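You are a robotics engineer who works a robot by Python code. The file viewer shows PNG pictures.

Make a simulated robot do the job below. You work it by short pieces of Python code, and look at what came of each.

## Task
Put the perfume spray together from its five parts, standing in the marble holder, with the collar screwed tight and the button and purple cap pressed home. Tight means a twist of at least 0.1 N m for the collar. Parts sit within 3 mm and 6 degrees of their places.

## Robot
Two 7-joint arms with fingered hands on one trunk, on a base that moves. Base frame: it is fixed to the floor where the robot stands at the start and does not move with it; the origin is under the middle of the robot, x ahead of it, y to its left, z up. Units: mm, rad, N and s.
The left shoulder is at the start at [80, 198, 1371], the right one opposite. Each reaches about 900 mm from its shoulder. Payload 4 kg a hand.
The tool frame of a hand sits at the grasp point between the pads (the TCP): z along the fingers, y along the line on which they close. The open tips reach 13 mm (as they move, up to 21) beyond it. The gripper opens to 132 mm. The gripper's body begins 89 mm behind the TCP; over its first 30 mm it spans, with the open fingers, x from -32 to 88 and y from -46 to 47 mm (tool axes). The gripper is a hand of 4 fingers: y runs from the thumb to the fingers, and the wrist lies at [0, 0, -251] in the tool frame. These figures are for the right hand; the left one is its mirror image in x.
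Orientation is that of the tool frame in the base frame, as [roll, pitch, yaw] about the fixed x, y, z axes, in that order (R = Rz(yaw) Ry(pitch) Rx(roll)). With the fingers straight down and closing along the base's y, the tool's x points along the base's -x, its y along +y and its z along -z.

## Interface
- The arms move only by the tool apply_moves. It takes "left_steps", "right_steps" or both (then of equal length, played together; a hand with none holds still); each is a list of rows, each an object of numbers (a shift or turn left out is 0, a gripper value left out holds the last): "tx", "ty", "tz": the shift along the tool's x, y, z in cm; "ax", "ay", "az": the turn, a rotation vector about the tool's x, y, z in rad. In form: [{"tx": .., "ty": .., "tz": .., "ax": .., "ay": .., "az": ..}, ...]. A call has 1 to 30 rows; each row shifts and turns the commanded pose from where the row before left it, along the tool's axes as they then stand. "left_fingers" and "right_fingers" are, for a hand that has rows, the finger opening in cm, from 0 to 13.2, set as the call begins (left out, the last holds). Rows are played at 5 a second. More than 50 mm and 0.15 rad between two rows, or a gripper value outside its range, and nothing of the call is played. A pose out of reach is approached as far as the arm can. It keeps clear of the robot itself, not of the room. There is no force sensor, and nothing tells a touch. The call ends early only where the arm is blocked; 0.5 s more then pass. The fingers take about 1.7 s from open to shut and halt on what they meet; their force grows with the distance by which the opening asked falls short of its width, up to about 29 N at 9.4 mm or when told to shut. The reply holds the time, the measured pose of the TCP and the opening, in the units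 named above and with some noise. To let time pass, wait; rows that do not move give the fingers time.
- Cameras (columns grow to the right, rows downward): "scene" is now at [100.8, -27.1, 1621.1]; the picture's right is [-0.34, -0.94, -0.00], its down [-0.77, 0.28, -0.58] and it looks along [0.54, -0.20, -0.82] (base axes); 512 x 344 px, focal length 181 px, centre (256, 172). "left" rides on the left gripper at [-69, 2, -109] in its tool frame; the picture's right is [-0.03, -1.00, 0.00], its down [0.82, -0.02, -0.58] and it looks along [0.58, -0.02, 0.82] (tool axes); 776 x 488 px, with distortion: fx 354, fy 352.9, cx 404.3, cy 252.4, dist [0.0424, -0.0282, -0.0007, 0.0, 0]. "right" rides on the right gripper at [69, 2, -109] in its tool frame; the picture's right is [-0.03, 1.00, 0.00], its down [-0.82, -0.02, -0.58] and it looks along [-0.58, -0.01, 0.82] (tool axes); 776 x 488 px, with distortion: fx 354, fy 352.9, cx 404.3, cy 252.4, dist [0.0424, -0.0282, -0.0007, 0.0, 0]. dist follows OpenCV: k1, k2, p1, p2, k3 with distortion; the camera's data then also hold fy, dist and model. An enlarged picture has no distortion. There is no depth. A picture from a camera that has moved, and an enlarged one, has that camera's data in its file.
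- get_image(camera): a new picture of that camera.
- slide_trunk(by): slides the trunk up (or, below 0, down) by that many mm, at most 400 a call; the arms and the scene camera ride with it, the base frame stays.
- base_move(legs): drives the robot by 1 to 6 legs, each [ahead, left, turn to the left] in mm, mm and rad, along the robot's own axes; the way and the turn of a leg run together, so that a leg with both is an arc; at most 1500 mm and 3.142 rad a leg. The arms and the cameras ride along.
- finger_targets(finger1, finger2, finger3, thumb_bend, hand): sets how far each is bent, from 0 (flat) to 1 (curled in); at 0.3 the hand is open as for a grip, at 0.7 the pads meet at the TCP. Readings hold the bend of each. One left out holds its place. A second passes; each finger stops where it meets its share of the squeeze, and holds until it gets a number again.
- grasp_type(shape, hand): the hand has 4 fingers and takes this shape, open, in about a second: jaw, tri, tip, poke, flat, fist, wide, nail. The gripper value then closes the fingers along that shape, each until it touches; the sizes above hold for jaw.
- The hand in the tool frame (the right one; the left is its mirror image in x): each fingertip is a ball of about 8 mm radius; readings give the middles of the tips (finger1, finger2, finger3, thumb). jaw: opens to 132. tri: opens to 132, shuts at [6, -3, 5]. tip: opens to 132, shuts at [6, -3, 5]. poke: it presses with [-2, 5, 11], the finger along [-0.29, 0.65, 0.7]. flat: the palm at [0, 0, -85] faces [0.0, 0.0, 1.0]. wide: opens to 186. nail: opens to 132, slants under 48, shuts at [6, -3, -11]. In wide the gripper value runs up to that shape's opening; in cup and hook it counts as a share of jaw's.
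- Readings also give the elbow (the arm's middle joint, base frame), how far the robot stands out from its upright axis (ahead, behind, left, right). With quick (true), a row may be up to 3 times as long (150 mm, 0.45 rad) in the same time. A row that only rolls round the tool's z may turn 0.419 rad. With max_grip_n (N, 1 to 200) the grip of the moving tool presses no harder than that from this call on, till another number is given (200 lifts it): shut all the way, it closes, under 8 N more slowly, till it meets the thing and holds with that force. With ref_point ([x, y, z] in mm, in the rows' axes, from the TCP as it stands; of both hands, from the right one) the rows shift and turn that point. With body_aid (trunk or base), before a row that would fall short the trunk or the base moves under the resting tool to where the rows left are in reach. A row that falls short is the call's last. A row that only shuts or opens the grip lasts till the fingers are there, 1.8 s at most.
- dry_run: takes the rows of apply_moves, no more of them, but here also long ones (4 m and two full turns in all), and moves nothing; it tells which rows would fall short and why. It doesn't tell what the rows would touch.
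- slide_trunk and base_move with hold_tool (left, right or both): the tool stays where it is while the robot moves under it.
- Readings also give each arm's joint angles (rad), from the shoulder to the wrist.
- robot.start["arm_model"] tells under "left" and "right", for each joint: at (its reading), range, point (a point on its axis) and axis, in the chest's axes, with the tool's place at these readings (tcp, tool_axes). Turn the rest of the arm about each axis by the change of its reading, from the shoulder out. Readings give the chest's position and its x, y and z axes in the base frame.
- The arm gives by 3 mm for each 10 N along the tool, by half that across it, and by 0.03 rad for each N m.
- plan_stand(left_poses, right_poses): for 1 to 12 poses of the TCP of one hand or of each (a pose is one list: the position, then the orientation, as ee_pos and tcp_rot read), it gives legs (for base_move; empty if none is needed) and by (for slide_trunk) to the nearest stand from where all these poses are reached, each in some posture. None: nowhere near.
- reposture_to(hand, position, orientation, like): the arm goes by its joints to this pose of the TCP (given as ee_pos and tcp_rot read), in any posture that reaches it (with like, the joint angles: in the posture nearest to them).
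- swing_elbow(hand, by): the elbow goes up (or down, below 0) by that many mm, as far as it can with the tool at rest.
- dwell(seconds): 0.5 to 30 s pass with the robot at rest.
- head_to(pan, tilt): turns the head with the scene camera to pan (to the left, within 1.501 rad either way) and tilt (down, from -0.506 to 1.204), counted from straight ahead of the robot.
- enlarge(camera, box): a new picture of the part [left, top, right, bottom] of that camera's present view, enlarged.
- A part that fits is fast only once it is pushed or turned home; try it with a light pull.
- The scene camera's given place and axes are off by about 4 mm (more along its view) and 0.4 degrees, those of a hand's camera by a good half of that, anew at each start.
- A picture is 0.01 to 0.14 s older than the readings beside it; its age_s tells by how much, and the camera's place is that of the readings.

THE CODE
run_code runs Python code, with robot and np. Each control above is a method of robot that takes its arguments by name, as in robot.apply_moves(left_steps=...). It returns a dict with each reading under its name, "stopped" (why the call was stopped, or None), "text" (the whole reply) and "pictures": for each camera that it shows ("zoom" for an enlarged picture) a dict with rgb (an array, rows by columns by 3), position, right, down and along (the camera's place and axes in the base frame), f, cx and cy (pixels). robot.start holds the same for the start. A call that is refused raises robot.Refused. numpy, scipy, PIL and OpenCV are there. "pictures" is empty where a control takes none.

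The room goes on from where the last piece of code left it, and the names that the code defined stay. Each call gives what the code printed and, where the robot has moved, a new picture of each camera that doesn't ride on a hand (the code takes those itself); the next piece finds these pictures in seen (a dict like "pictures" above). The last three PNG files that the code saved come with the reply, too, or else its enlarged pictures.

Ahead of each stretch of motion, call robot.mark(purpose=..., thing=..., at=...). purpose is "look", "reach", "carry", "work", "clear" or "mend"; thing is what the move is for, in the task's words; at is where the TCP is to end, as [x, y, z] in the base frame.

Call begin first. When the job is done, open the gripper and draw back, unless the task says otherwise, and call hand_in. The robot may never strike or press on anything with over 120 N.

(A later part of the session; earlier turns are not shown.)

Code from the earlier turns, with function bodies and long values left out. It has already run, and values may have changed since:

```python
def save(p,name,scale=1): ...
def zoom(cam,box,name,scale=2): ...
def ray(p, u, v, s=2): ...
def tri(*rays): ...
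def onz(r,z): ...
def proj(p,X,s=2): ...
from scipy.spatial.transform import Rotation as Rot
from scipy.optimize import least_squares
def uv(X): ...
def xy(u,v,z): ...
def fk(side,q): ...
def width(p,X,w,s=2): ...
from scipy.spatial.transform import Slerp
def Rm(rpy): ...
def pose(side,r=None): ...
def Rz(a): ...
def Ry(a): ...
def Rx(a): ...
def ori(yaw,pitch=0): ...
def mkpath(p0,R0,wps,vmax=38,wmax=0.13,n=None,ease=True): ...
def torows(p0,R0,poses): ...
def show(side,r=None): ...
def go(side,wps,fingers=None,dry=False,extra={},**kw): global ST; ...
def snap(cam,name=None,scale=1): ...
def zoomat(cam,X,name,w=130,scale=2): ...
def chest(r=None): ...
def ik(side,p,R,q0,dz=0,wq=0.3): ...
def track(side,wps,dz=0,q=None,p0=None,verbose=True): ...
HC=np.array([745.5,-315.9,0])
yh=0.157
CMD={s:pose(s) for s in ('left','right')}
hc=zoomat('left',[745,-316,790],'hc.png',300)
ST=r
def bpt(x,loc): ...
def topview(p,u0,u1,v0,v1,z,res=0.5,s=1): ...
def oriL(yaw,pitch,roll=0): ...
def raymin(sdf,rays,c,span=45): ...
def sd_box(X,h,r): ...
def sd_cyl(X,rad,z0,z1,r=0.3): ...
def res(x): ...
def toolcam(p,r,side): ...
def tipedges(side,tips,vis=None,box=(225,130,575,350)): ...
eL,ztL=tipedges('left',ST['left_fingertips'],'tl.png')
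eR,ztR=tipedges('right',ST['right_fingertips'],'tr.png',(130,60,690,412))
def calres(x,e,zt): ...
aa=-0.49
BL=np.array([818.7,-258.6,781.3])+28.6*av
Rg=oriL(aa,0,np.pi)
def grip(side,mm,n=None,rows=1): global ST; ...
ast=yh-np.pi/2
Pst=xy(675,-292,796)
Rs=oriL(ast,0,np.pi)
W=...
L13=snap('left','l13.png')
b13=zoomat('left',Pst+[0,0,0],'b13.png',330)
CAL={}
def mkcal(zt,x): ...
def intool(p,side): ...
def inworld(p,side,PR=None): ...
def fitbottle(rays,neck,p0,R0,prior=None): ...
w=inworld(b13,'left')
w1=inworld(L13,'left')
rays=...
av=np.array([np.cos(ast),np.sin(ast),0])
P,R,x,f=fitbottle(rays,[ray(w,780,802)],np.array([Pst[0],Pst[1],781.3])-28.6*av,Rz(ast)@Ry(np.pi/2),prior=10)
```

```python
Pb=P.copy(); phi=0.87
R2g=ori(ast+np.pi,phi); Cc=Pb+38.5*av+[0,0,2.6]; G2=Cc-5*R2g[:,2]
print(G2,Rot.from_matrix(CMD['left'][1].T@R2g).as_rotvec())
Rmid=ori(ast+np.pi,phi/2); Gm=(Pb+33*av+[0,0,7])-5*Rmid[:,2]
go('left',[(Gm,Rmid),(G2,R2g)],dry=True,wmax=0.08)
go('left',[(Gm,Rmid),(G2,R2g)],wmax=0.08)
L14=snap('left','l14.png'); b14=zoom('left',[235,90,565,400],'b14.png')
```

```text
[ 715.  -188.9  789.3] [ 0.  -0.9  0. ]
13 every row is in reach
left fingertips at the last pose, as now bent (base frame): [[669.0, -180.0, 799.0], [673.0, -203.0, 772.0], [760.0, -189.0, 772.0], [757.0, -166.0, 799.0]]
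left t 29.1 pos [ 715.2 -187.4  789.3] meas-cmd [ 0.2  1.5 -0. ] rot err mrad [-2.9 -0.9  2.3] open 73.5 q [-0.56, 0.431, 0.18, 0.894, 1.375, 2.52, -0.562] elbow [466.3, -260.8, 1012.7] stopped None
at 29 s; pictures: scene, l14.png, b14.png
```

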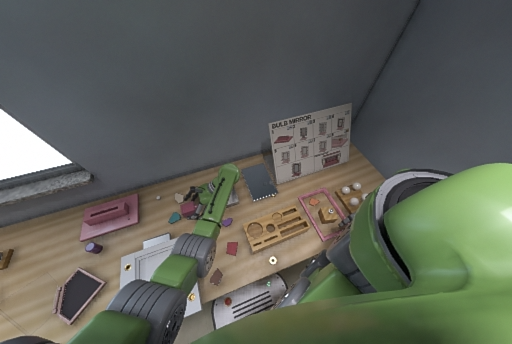

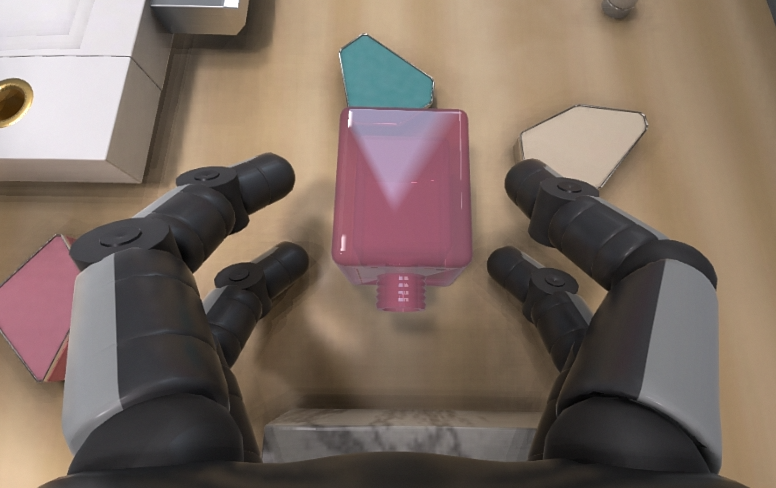

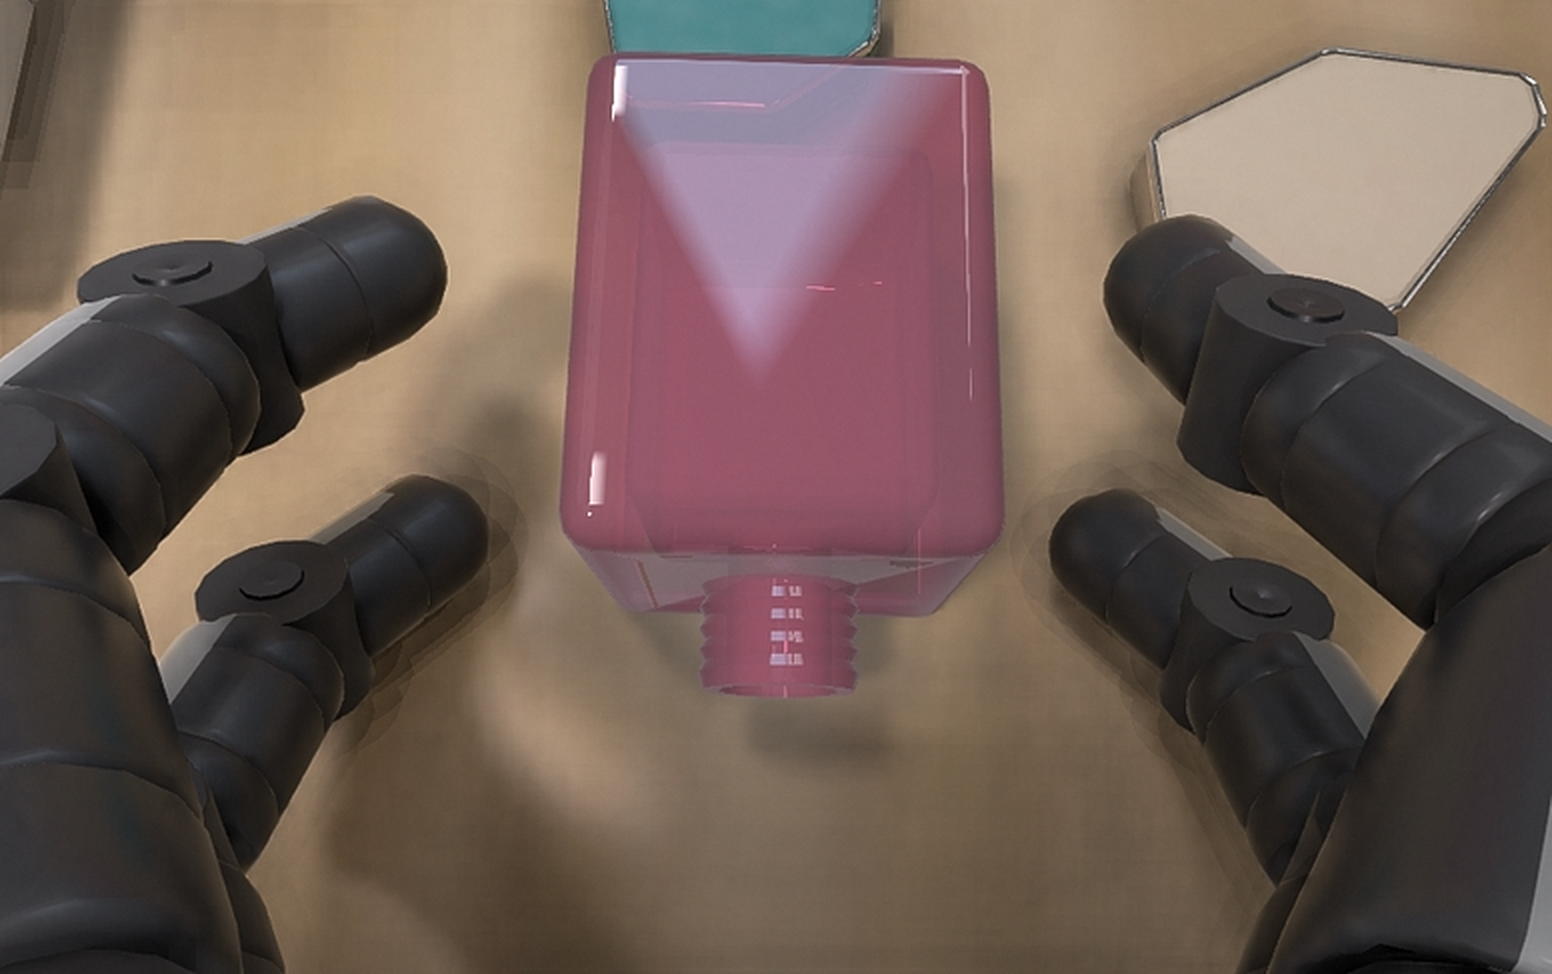

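```python
w=inworld(b14,'left')
rays=[ray(w,*p) for p in [(640,54),(940,58),(585,100),(560,510),(992,110),(1004,515),(590,575),(965,577),(660,614),(900,617),(596,62),(982,68)]]
neck=[ray(w,*p) for p in [(780,698),(702,680),(858,680),(720,694),(840,694)]]
P,R,x,f=fitbottle(rays,neck,Pb,Rz(ast)@Ry(np.pi/2),prior=10)
print(P,x[:3],1000*x[3:],f)
pc_,Rc_=CMD['left']
for t in ST['left_fingertips']: print(R.T@(pc_+Rc_@np.array(t)-P))
```

```text
[ 709.4 -147.5  783.4] [ 1.  -0.4 -0.1] [-2.6 -1.6  3.3] [-0.2  0.1  0.  -0.2  0.2 -0.2  0.5 -0.2  0.2  0.2 -0.1  0.2 -0.1 -0.2
 -0.  -0.2 -0.3 -0.  -0.   0.   0.  -0.  -0. ]
[-16.4 -44.8  25.7]
[ 11.1 -44.9  48.9]
[11.9 43.2 49.9]
[-15.8  44.3  26.4]
at 29 s; pictures: none, as the robot has not moved
```

```python
grip('left',0,20)
b15=zoom('left',[235,90,565,400],'b15.png')
Rend=oriL(yh+0.003,np.pi/2-phi,np.pi)
mid=Slerp([0,1],Rot.from_matrix([R2g,Rend]))
W=[(G2+[0,0,35],R2g),(xy(672,-320,855),mid(0.15).as_matrix()),(xy(672,-350,872),mid(0.45).as_matrix()),(xy(676,-400,872),mid(0.8).as_matrix()),(HC+[-3,0,858],Rend)]
track('left',W); go('left',W,dry=True)
```

```text
left t 30.8 pos [ 715.1 -187.7  789.5] meas-cmd [0.1 1.2 0.2] rot err mrad [-2.9 -0.8  0.3] open 42.3 q [-0.56, 0.431, 0.18, 0.892, 1.375, 2.522, -0.564] elbow [466.3, -260.8, 1012.7] stopped None
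  tips [[-18.2, 27.8, 5.1], [18.2, 28.5, 4.8], [18.1, -28.2, 4.2], [-18.2, -28.5, 4.9]] bend [0.58, 0.58, 0.58, 0.57]
   left [ 715. -189.  824.] q -0.56 0.35 0.36 0.88 1.22 2.67 -0.75 err 0.0 elbow [ 464. -258. 1017.]
   left [ 716. -205.  855.] q -0.54 0.23 0.57 0.97 1.18 2.86 -0.74 err 0.0 elbow [ 456. -249. 1023.]
   left [ 721. -234.  872.] q -0.49 0.14 0.48 1.43 1.45 2.83 -0.25 err 0.0 elbow [ 428. -231.  997.]
   left [ 733. -283.  872.] q -0.54 0.09 0.15 1.92 2.05 2.22 0.89 err 0.0 elbow [ 370. -215.  957.]
   left [ 742. -316.  858.] q -0.65 0.02 0.03 1.99 2.19 1.76 1.61 err 0.0 elbow [ 329. -205.  945.]
19 every row is in reach
left fingertips at the last pose, as now bent (base frame): [[736.0, -344.0, 843.0], [764.0, -340.0, 866.0], [755.0, -285.0, 866.0], [728.0, -289.0, 843.0]]
at 31 s; pictures: scene, b15.png
```

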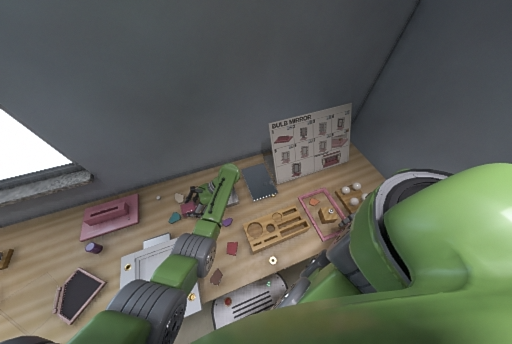

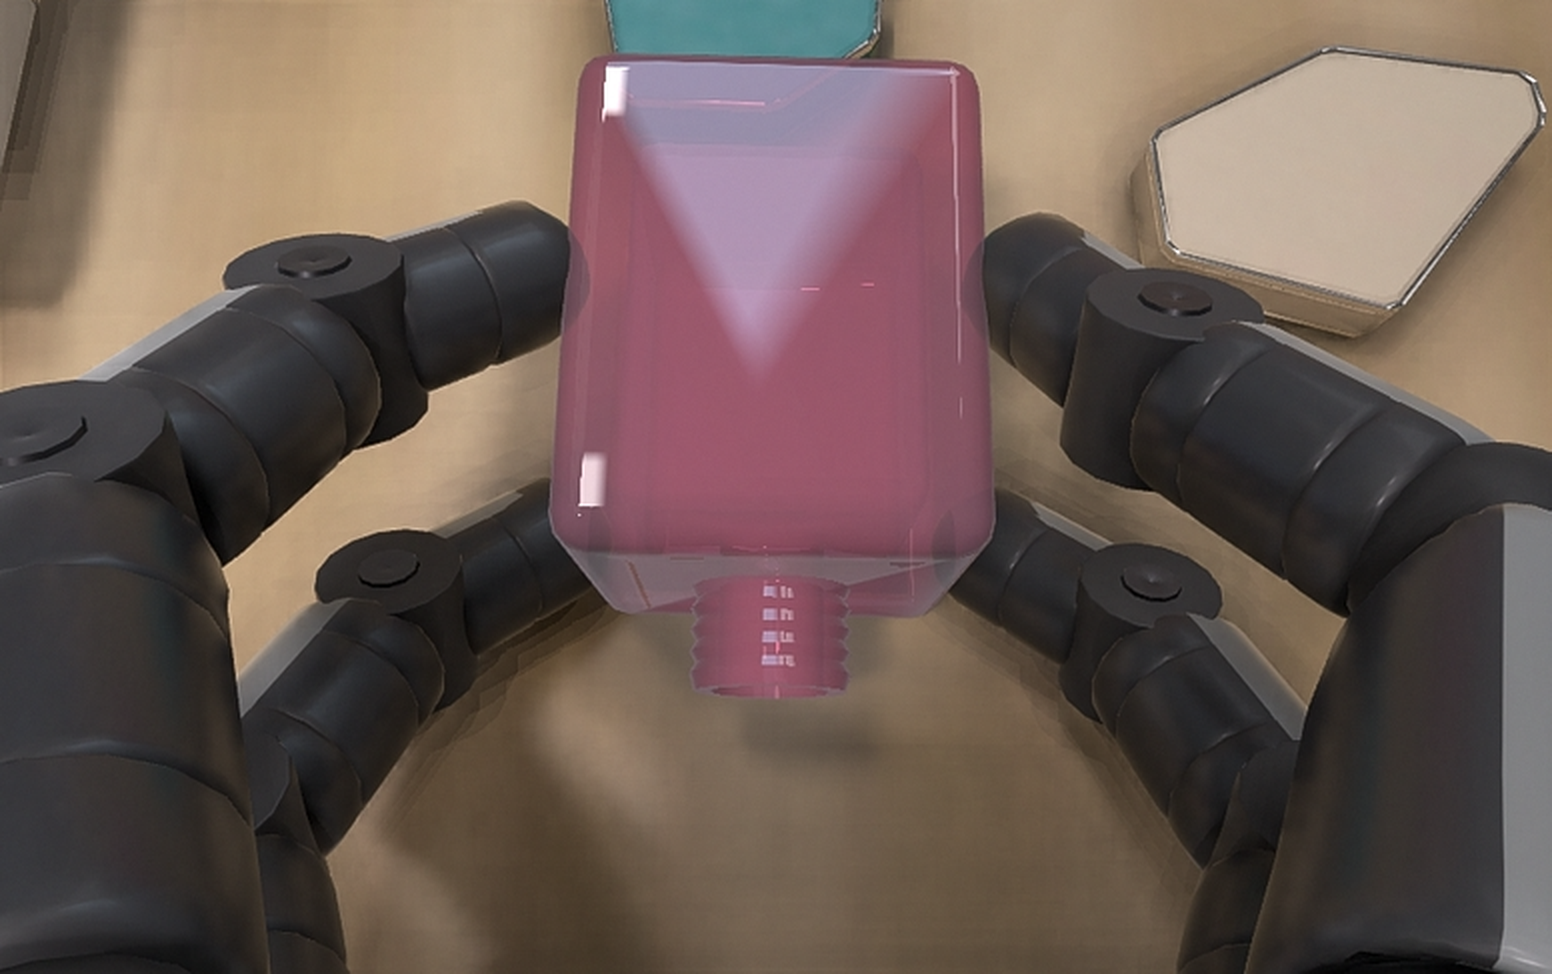

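```python
y1=ast+np.pi; y2=yh+0.003+np.pi; p2=phi-np.pi/2
W=[(G2+[0,0,25],ori(y1,phi-0.05)),(xy(672,-318,845),ori(y1+0.2,0.55)),(xy(672,-345,862),ori(y1+0.65,0.1)),(xy(676,-395,866),ori(y1+1.2,-0.4)),(HC+[-3,0,855],ori(y2,p2))]
print(np.abs(ori(y2,p2)-Rend).max())
track('left',W); go('left',W,dry=True,wmax=0.12)
robot.mark(purpose='carry',thing='perfume bottle',at=[743,-316,815])
go('left',W,wmax=0.12)
L16=snap('left','l16.png'); b16=zoom('left',[235,20,565,330],'b16.png')
s16=zoom('scene',[185,165,255,220],'s16.png')
```

```text
1.249000902703301e-16
   left [ 715. -189.  814.] q -0.55 0.35 0.32 0.94 1.30 2.63 -0.72 err 0.0 elbow [ 461. -254. 1011.]
   left [ 715. -203.  845.] q -0.45 0.22 0.67 0.87 1.35 2.86 -0.81 err 0.0 elbow [ 468. -237. 1038.]
   left [ 720. -229.  862.] q -0.30 0.09 0.73 1.16 1.78 2.86 -0.38 err 0.0 elbow [ 447. -205. 1024.]
   left [ 732. -278.  866.] q -0.37 0.00 0.29 1.86 2.38 2.18 0.81 err 0.0 elbow [ 368. -199.  960.]
   left [ 742. -316.  855.] q -0.65 -0.04 0.15 1.91 2.20 1.73 1.63 err 0.0 elbow [ 327. -204.  948.]
21 every row is in reach
left fingertips at the last pose, as now bent (base frame): [[737.0, -344.0, 839.0], [764.0, -340.0, 863.0], [755.0, -285.0, 863.0], [728.0, -289.0, 839.0]]
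left t 35.6 pos [ 742.4 -314.1  855.7] meas-cmd [-0.1  1.8  0.7] rot err mrad [-1.  -6.4  0.3] open 41.4 q [-0.649, -0.134, 0.307, 1.822, 2.22, 1.691, 1.651] elbow [321.1, -200.8, 953.5] stopped None
at 36 s; pictures: scene, l16.png, b16.png, s16.png
```

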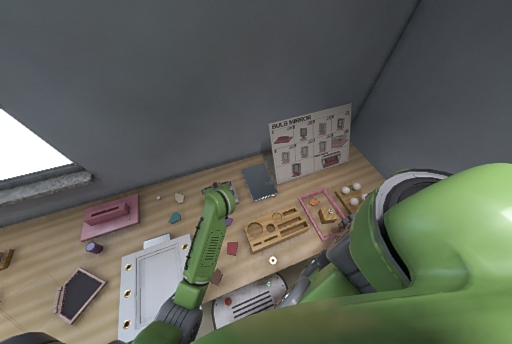

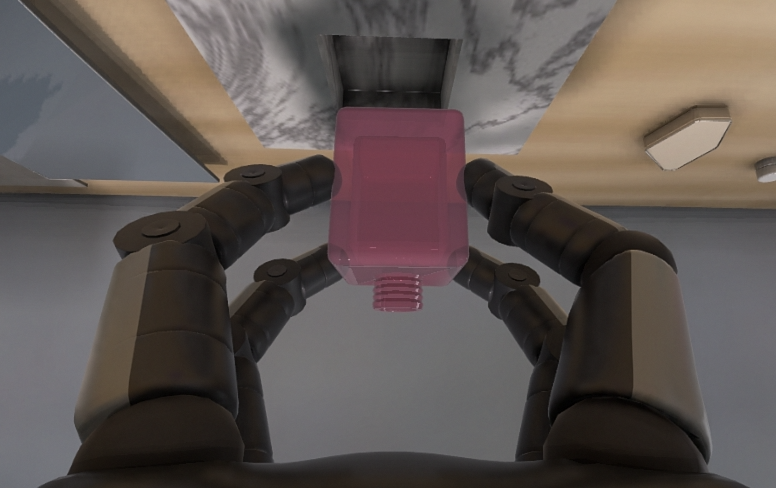

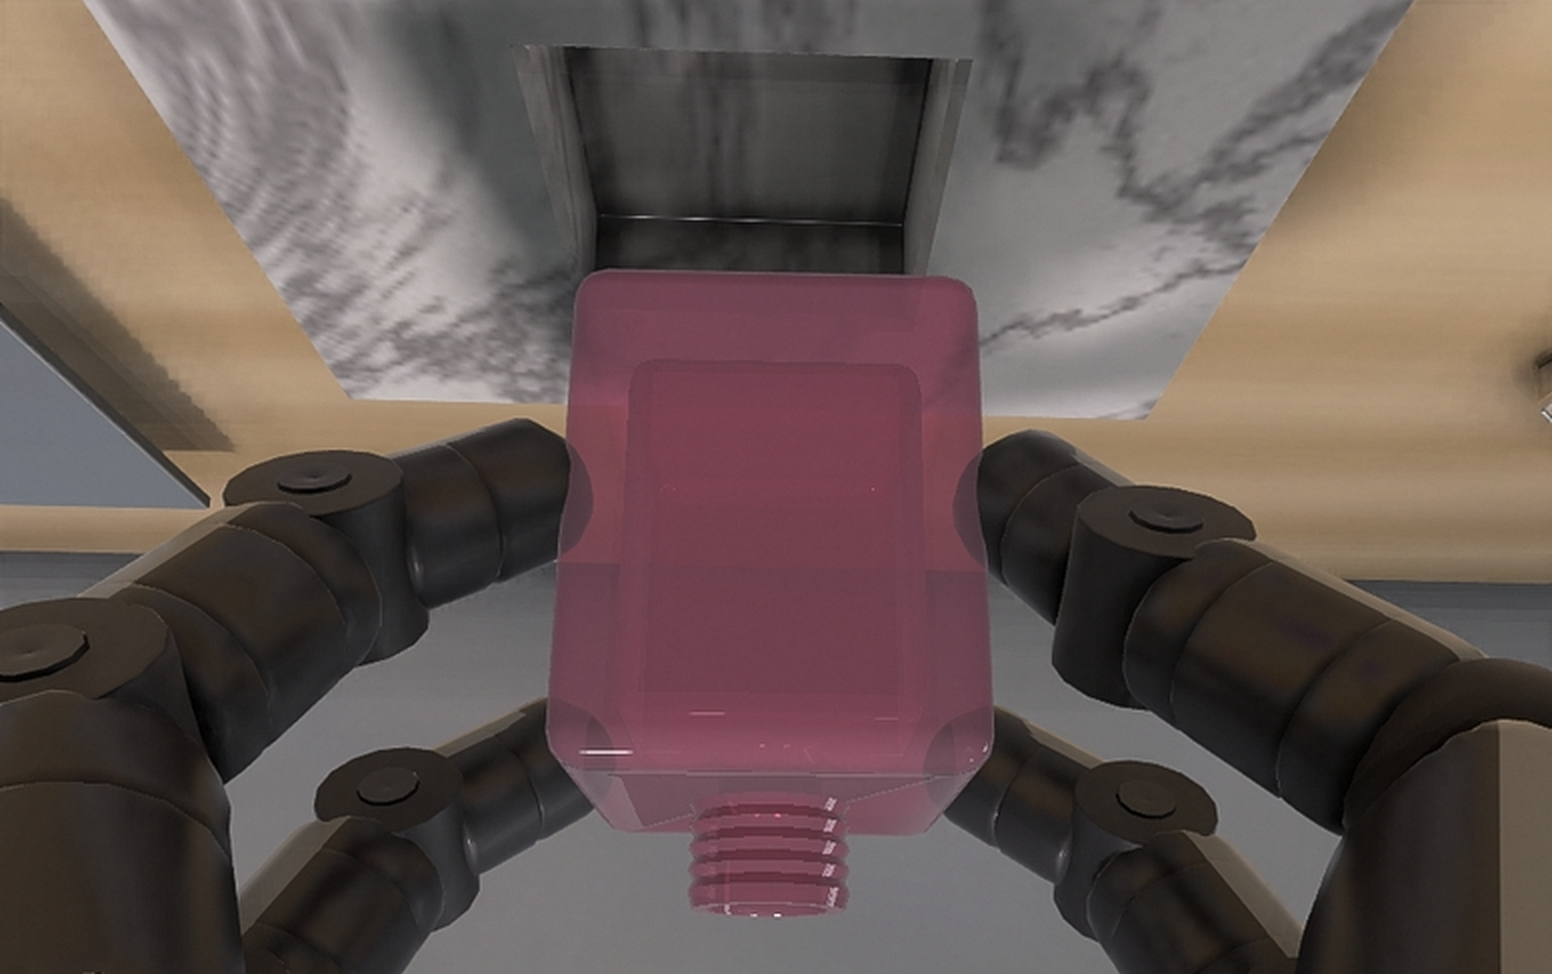

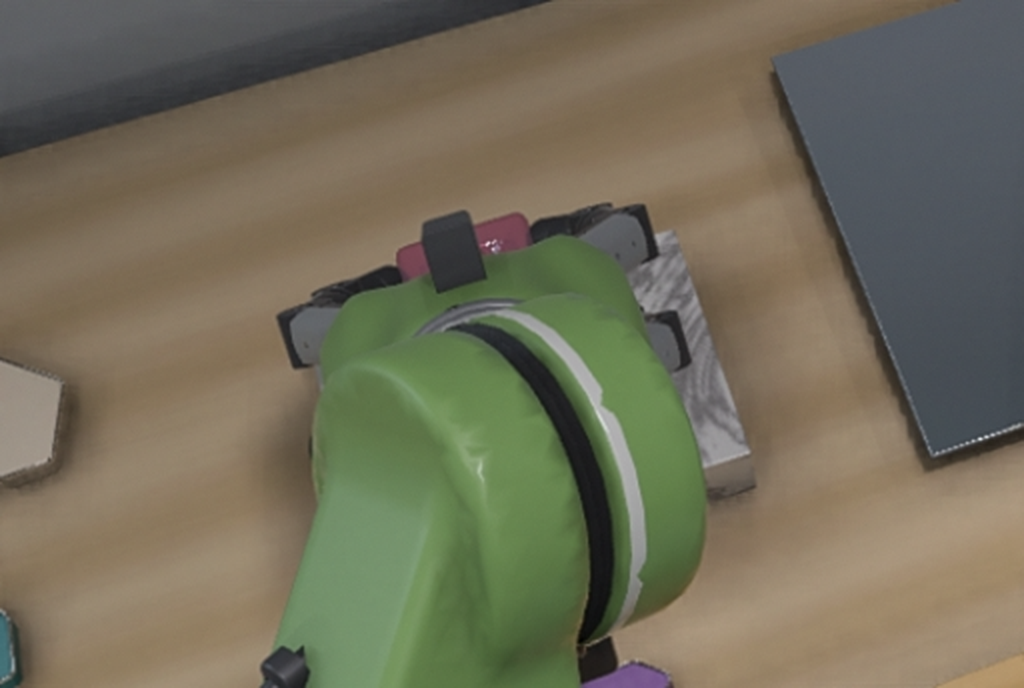

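```python
w=inworld(b16,'left')
rays=[ray(w,*p) for p in [(630,269),(920,276),(573,320),(548,725),(978,320),(995,730),(580,792),(958,795),(650,832),(890,835),(584,278),(967,286)]]
neck=[ray(w,*p) for p in [(768,917),(689,900),(848,902),(708,913),(828,914)]]
P,R,x,f=fitbottle(rays,neck,HC+[0,0,813],Rz(yh),prior=10)
print('bottle',P,1000*x[3:],f)
Hl=np.array([746.4,-317.4,791.5])
print('far-left corner local',Rz(-0.161)@(onz(ray(hc,103,440),791.5)-Hl))
def fitholder(w,pts,lines=(),prior=300):
    def res(x):
        R=Rot.from_rotvec(x[3:6]).as_matrix()@Rz(0.16); c=np.array([746,-316.5,791.4])+x[:3]
        out=[proj(w,c+R@np.array(l))-np.array(px) for px,l in pts]
        for px,l0,l1 in lines:
            a=proj(w,c+R@np.array(l0)); b=proj(w,c+R@np.array(l1)); n=np.array([b[1]-a[1],a[0]-b[0]]); out.append([(np.array(px)-a)@n/np.linalg.norm(n)])
        out.append(x[3:5]*prior); return np.concatenate(out)
    s=least_squares(res,np.zeros(6),x_scale=[1,1,1,.03,.03,.03]); return np.array([746,-316.5,791.4])+s.x[:3],s.x[3:]*1000,s.fun
hp=25.35;hx=49.6;hy=69.7
print(fitholder(w,[((513,45),(-hp,-hp,0)),((972,60),(-hp,hp,0)),((350,399),(hx,-hy,0)),((1148,420),(hx,hy,0)),((598,214),(23.85,-23.85,-18)),((903,226),(23.85,23.85,-18))],
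  [((85,0),(-hx,-hy,0),(hx,-hy,0)),((1412,0),(-hx,hy,0),(hx,hy,0))]))
```

```text
bottle [ 748.7 -315.5  813.2] [-6.7 -7.3 -6.8] [ 0.   0.1 -0.  -0.1 -0.  -0.1  0.2  0.2  0.   0.1 -0.  -0.  -0.1 -0.
  0.  -0.1 -0.1 -0.1 -0.1 -0.1  0.   0.   0. ]
far-left corner local [49.7 68.8  0. ]
(array([ 745.9, -320.1,  791.3]), array([ 2. ,  1.1, -1. ]), array([-0.3, -0.3, -0.5, -0.8,  0.2,  0.1, -1.9, -0.2,  1.3,  1.9,  0.2,
       -1.3,  0.2, -1. ,  0.6,  0.3]))
at 36 s; pictures: none, as the robot has not moved
```

```python
def moveobj(side,Pobj,Pnew,dR=np.eye(3)):
    pc_,Rc_=CMD[side]; return (np.array(Pnew)+dR@(pc_-np.array(Pobj)),dR@Rc_)
pc_,Rc_=CMD['left']; Pbt=Rc_.T@(P-pc_); Rbt=Rc_.T@R
dR=Rot.from_rotvec([0.006,0.006,0.0088]).as_matrix()
go('left',[moveobj('left',P,[745.9,-320.1,795],dR)],vmax=7)
b17=zoom('left',[235,20,565,330],'b17.png')
```

```text
left t 36.8 pos [ 739.  -319.9  837.8] meas-cmd [-0.9  0.9  0.9] rot err mrad [-5.   0.  -1.1] open 41.4 q [-0.668, -0.126, 0.281, 1.789, 2.22, 1.658, 1.707] elbow [321.9, -201.7, 952.6] stopped None
at 37 s; pictures: scene, b17.png
```

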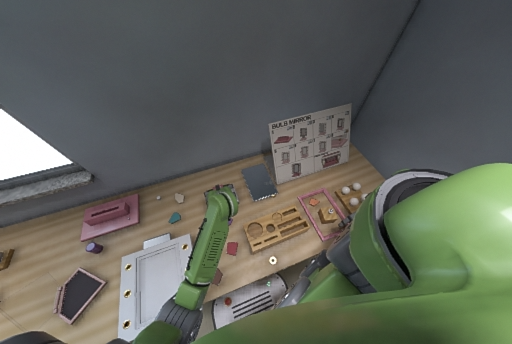

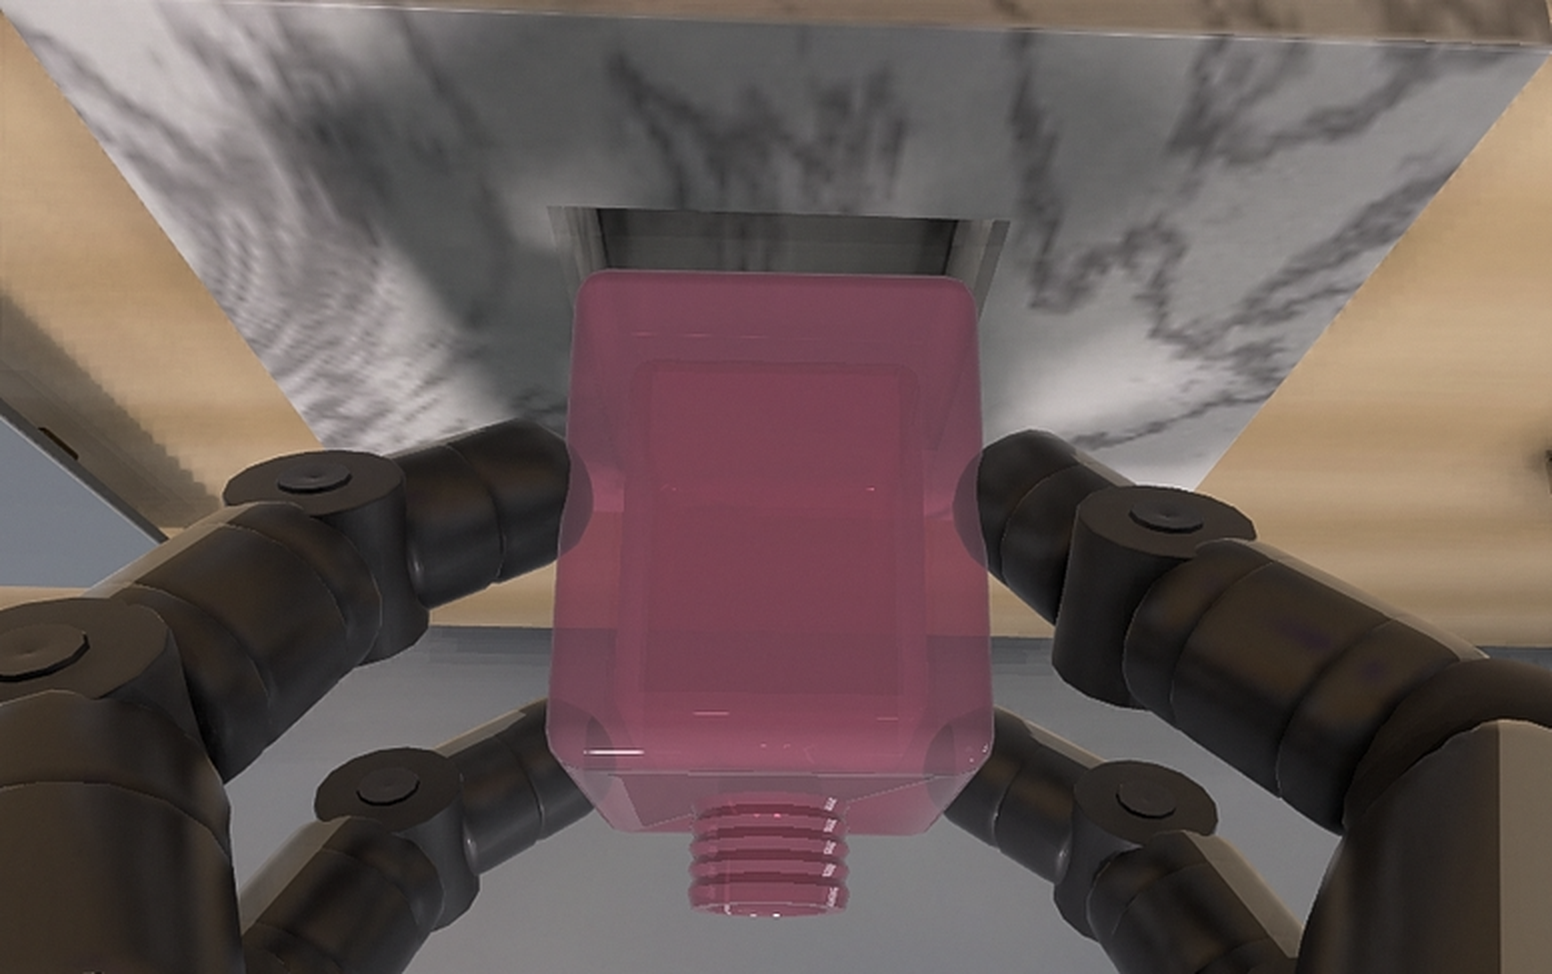

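```python
w=inworld(b17,'left')
H,hr,f=fitholder(w,[((548,207),(-hp,-hp,0)),((1011,222),(-hp,hp,0))],
  [((60,65),(-hx,-hy,0),(hx,-hy,0)),((320,440),(-hx,-hy,0),(hx,-hy,0)),((1520,90),(-hx,hy,0),(hx,hy,0)),((1195,490),(-hx,hy,0),(hx,hy,0)),((200,8),(-hx,-hy,0),(-hx,hy,0)),((1400,43),(-hx,-hy,0),(-hx,hy,0)),((770,512),(hx,-hy,0),(hx,hy,0))])
pc_,Rc_=CMD['left']; P=pc_+Rc_@Pbt; print(H,hr,f,'bottle',P,1000*Rot.from_matrix(Rc_@Rbt@Rz(-0.16)).as_rotvec())
```

```text
[ 747.1 -319.3  790.2] [ 5.1 -2.8  1.9] [ 5.9  0.2 -0.5 -1.3  6.3 -4.4  2.   0.5 -3.1  2.2  2.4  1.5 -0.8] bottle [ 745.9 -320.1  795. ] [-0.6 -1.3 -1. ]
at 37 s; pictures: none, as the robot has not moved
```

```python
t1=moveobj('left',P,[746.7,-319.6,790]); t2=moveobj('left',P,[746.7,-319.6,774.5])
go('left',[t1,t2],vmax=4)
b18=zoom('left',[235,20,565,330],'b18.png')
```

```text
left t 38.5 pos [ 740.6 -319.2  817.1] meas-cmd [-0.1  1.1  0.7] rot err mrad [-5.   0.  -3.1] open 41.3 q [-0.667, -0.12, 0.246, 1.758, 2.246, 1.583, 1.761] elbow [316.1, -198.6, 952.8] stopped None
at 39 s; pictures: scene, b18.png
```

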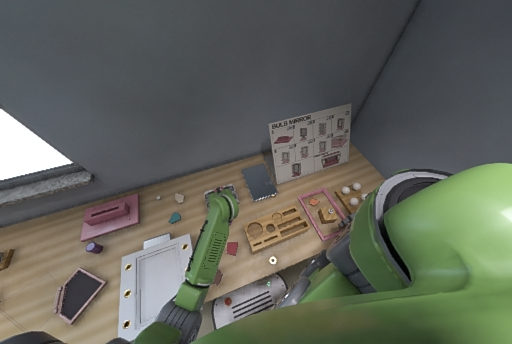

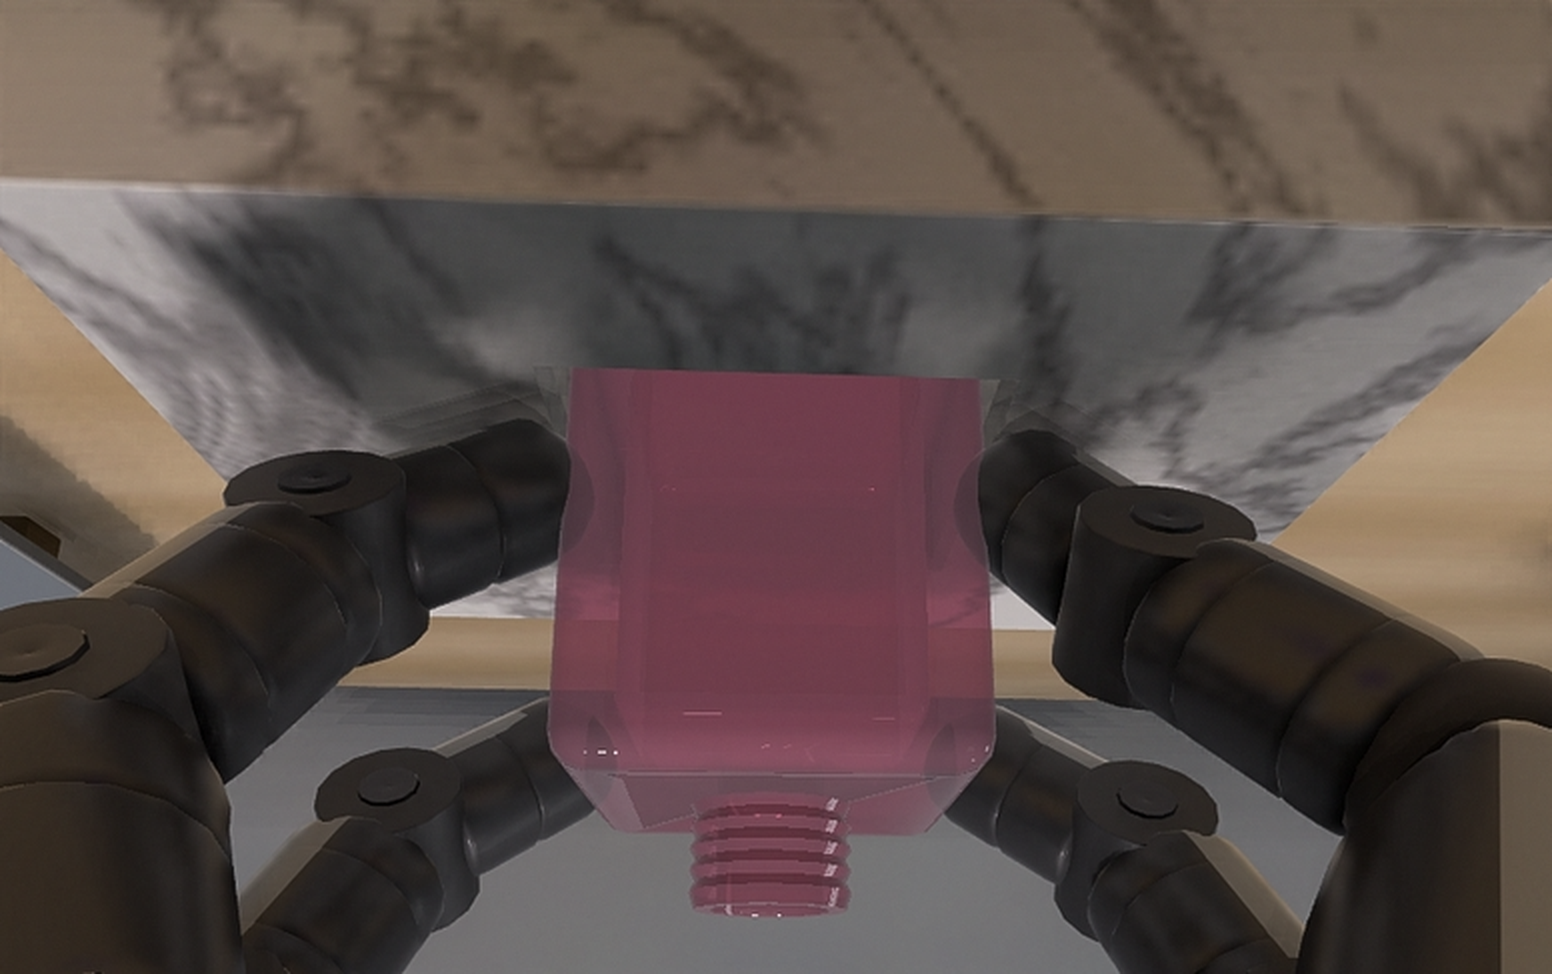

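```python
robot.mark(purpose='clear',thing='perfume bottle',at=xy(700,-225,890).tolist())
grip('left',76)
b19=zoom('left',[235,20,565,330],'b19.png')
pc_,Rc_=CMD['left']
for tilt in (0.35,0.52):
    RV=ori(yh+np.pi/2,-tilt); PV=xy(700,-225,890)
    WV=[(pc_-25*Rc_[:,2]+[0,0,12],Rc_),(xy(640,-415,895),ori(yh+np.pi-0.2,-0.6)),(xy(660,-310,905),ori(yh+np.pi-0.9,-0.45)),(PV,RV)]
    track('left',WV); go('left',WV,dry=True)
```

```text
left t 40.2 pos [ 740.5 -319.2  817.1] meas-cmd [-0.2  1.1  0.7] rot err mrad [-4.8 -1.  -1.1] open 78.0 q [-0.667, -0.12, 0.246, 1.758, 2.248, 1.583, 1.761] elbow [317.3, -198.1, 951.1] stopped None
  tips [[-17.9, 52.5, 5.5], [18.0, 45.9, 4.9], [18.1, -44.5, 4.7], [-18.4, -46.0, 5.2]] bend [0.44, 0.47, 0.47, 0.46]
   left [ 725. -323.  848.] q -0.70 -0.15 0.31 1.82 2.17 1.72 1.69 err 0.0 elbow [ 315. -199.  953.]
   left [ 700. -304.  895.] q -0.56 -0.26 0.46 1.97 2.30 1.96 1.23 err 0.0 elbow [ 308. -190.  960.]
   left [ 702. -197.  905.] q 0.01 -0.21 0.69 1.72 2.59 2.41 -0.09 err 0.0 elbow [ 357. -168.  982.]
   left [ 728. -106.  890.] q 0.20 0.03 0.91 1.02 2.39 2.68 -1.18 err 0.0 elbow [ 437. -124. 1043.]
15 every row is in reach
left fingertips at the last pose, as now bent (base frame): [[674.0, -98.0, 878.0], [685.0, -131.0, 891.0], [775.0, -116.0, 891.0], [770.0, -83.0, 879.0]]
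   left [ 725. -323.  848.] q -0.70 -0.15 0.31 1.82 2.17 1.72 1.69 err 0.0 elbow [ 315. -199.  953.]
   left [ 700. -304.  895.] q -0.56 -0.26 0.46 1.97 2.30 1.96 1.23 err 0.0 elbow [ 308. -190.  960.]
   left [ 702. -197.  905.] q 0.01 -0.21 0.69 1.72 2.59 2.41 -0.09 err 0.0 elbow [ 357. -168.  982.]
   left [ 728. -106.  890.] q 0.28 0.09 0.81 1.03 2.54 2.71 -1.21 err 0.0 elbow [ 437. -109. 1036.]
15 every row is in reach
left fingertips at the last pose, as now bent (base frame): [[674.0, -100.0, 876.0], [685.0, -130.0, 894.0], [775.0, -116.0, 894.0], [771.0, -85.0, 876.0]]
at 40 s; pictures: scene, b19.png
```

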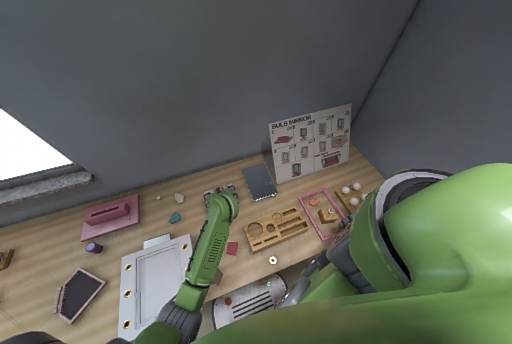

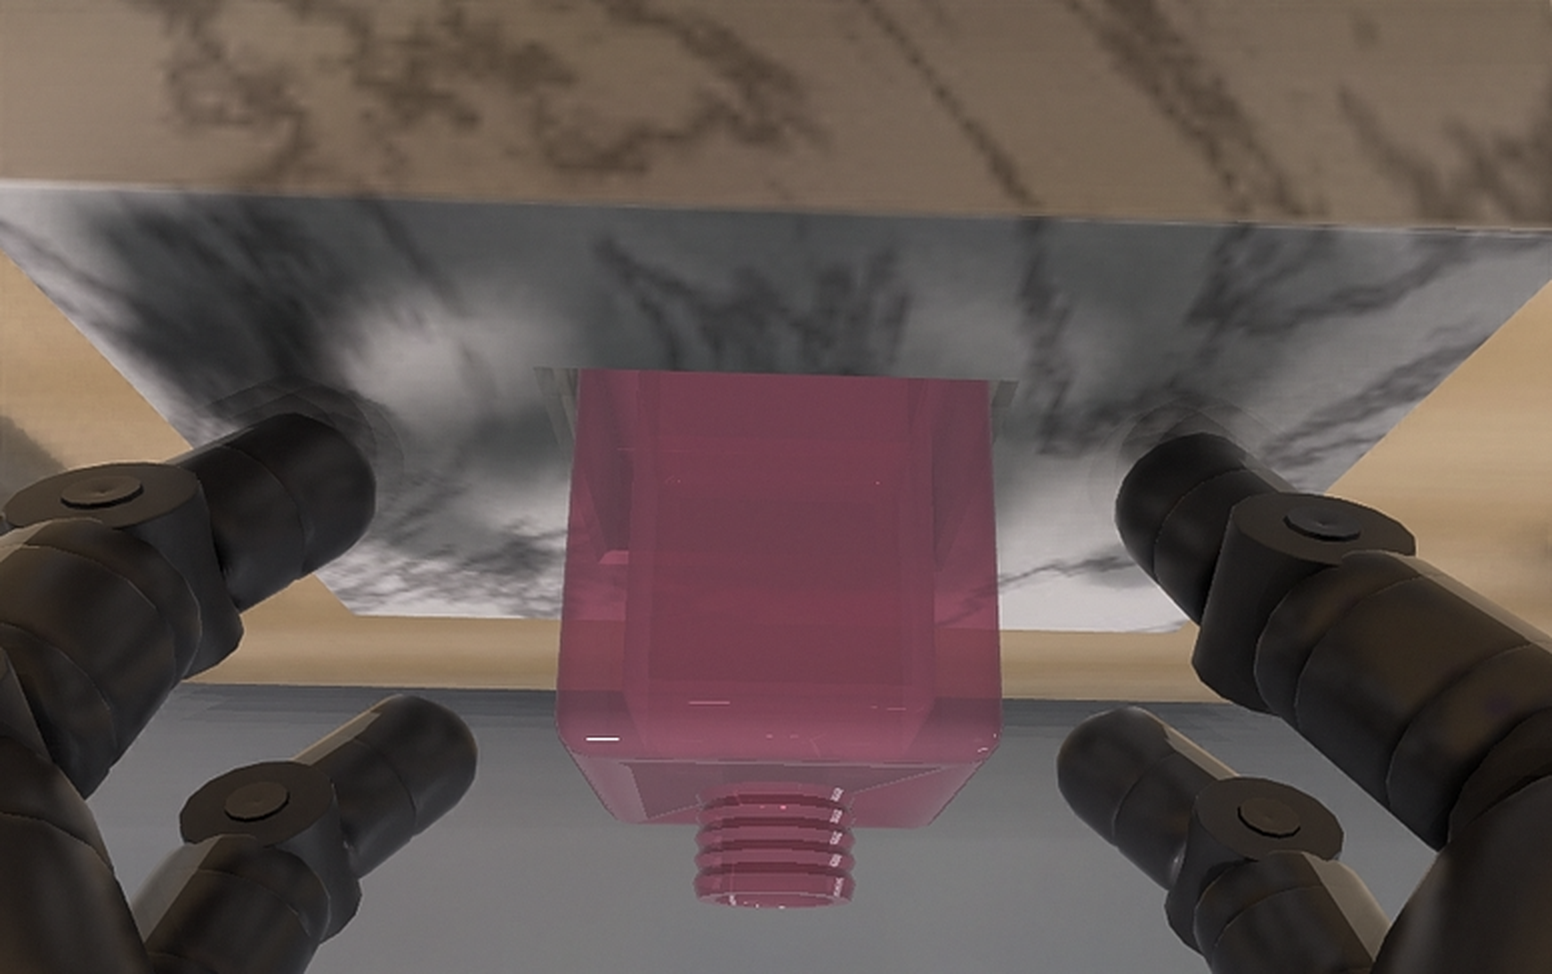

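```python
RV=ori(yh+np.pi/2,-0.45); PV=xy(695,-228,885)
WV=[(pc_-20*Rc_[:,2]+[0,0,14],Rc_),(xy(640,-420,895),ori(yh+np.pi-0.15,-0.6)),(xy(660,-315,903),ori(yh+np.pi-0.9,-0.42)),(PV,RV)]
go('left',WV,vmax=28,wmax=0.12)
L20=snap('left','l20.png')
NK=np.array([746.3,-317.2,842.9])
n20=zoomat('left',NK-[0,0,20],'n20.png',180)
robot.mark(purpose='reach',thing='pump',at=[571,-757,839])
r=robot.grasp_type(shape='tip',hand='right'); ST=r; show('right'); print(r['right_fingertips'],r['right_bend'])
R21=snap('right','r21.png')
```

```text
left t 44.7 pos [ 722.9 -108.4  884.7] meas-cmd [-0.2  1.6 -0.3] rot err mrad [-1.2  1.3  0.1] open 75.8 q [0.25, 0.038, 0.843, 1.059, 2.484, 2.695, -1.199] elbow [431.5, -118.1, 1034.0] stopped None
right t 45.6 pos [ 491.9 -824.3  882.1] meas-cmd [1.2 0.3 0.9] rot err mrad [0. 0. 0.] open 131.9 q [1.213, -0.77, 1.306, 1.484, 1.974, 2.721, -0.81] elbow [348.2, -569.7, 1034.5] stopped None
[[17.6, 74.2, 5.6], [-17.6, 73.9, 4.9], [-18.0, -74.5, 5.3], [18.7, -74.2, 4.7]] [0.3, 0.3, 0.3, 0.3]
at 46 s; pictures: scene, l20.png, n20.png, r21.png
```

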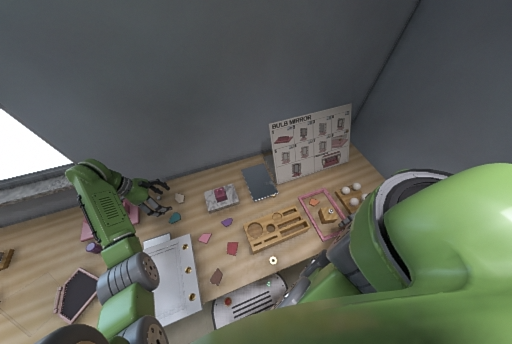

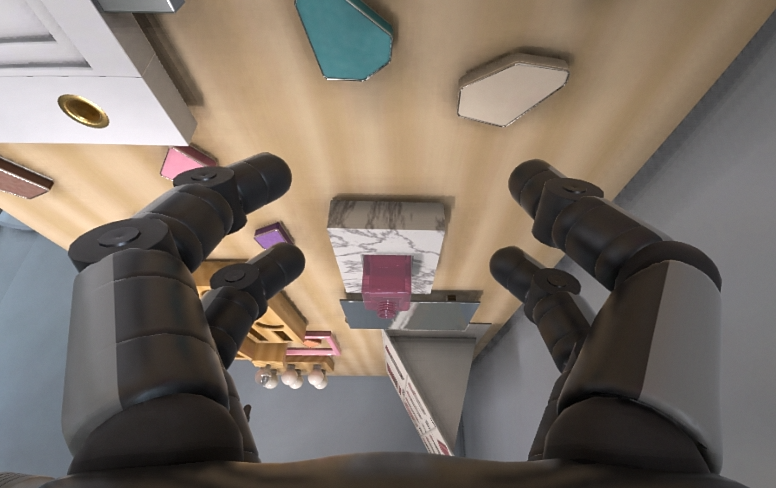

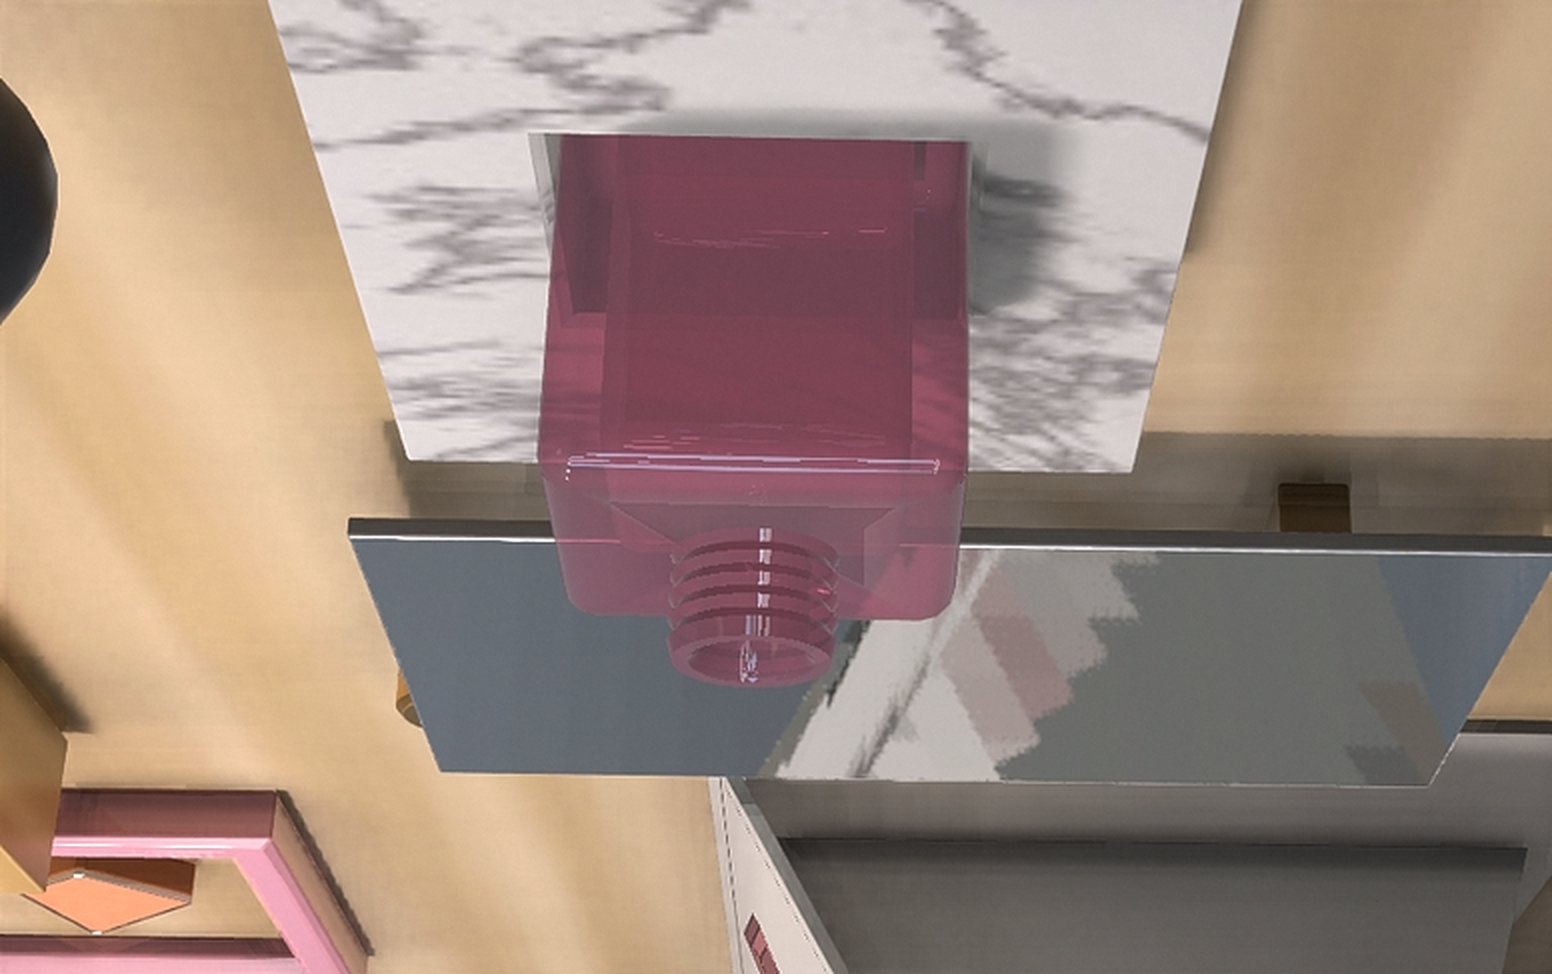

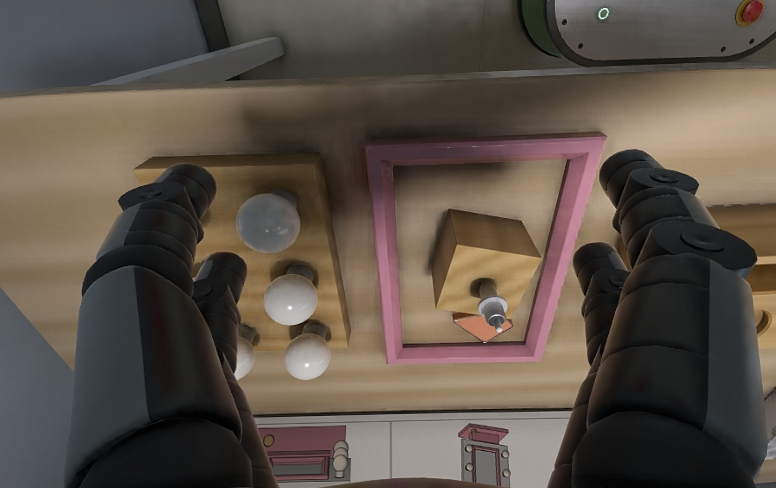

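```python
PU=np.array([570.8,-757.6,0]); RR_=ori(yh); eh=Rz(yh)[:,0]; ev=Rz(yh)[:,1]
go('right',[(PU+18*eh+[0,0,868],RR_)],fingers=32,vmax=28)
print(ST['right_fingertips'],ST['right_bend'])
R22=snap('right','r22.png')
p22=zoom('right',[260,20,560,250],'p22.png')
```

```text
right t 47.3 pos [ 590.6 -752.4  869.5] meas-cmd [2.  2.4 1.5] rot err mrad [-0.   4.  -0.4] open 46.8 q [0.808, -0.707, 1.25, 1.443, 2.049, 2.632, -0.328] elbow [355.7, -576.9, 1030.7] stopped None
[[18.2, 28.0, 6.1], [-18.1, 27.6, 5.8], [-18.0, -27.4, 5.8], [18.0, -36.5, 5.5]] [0.58, 0.58, 0.58, 0.53]
at 47 s; pictures: scene, r22.png, p22.png
```

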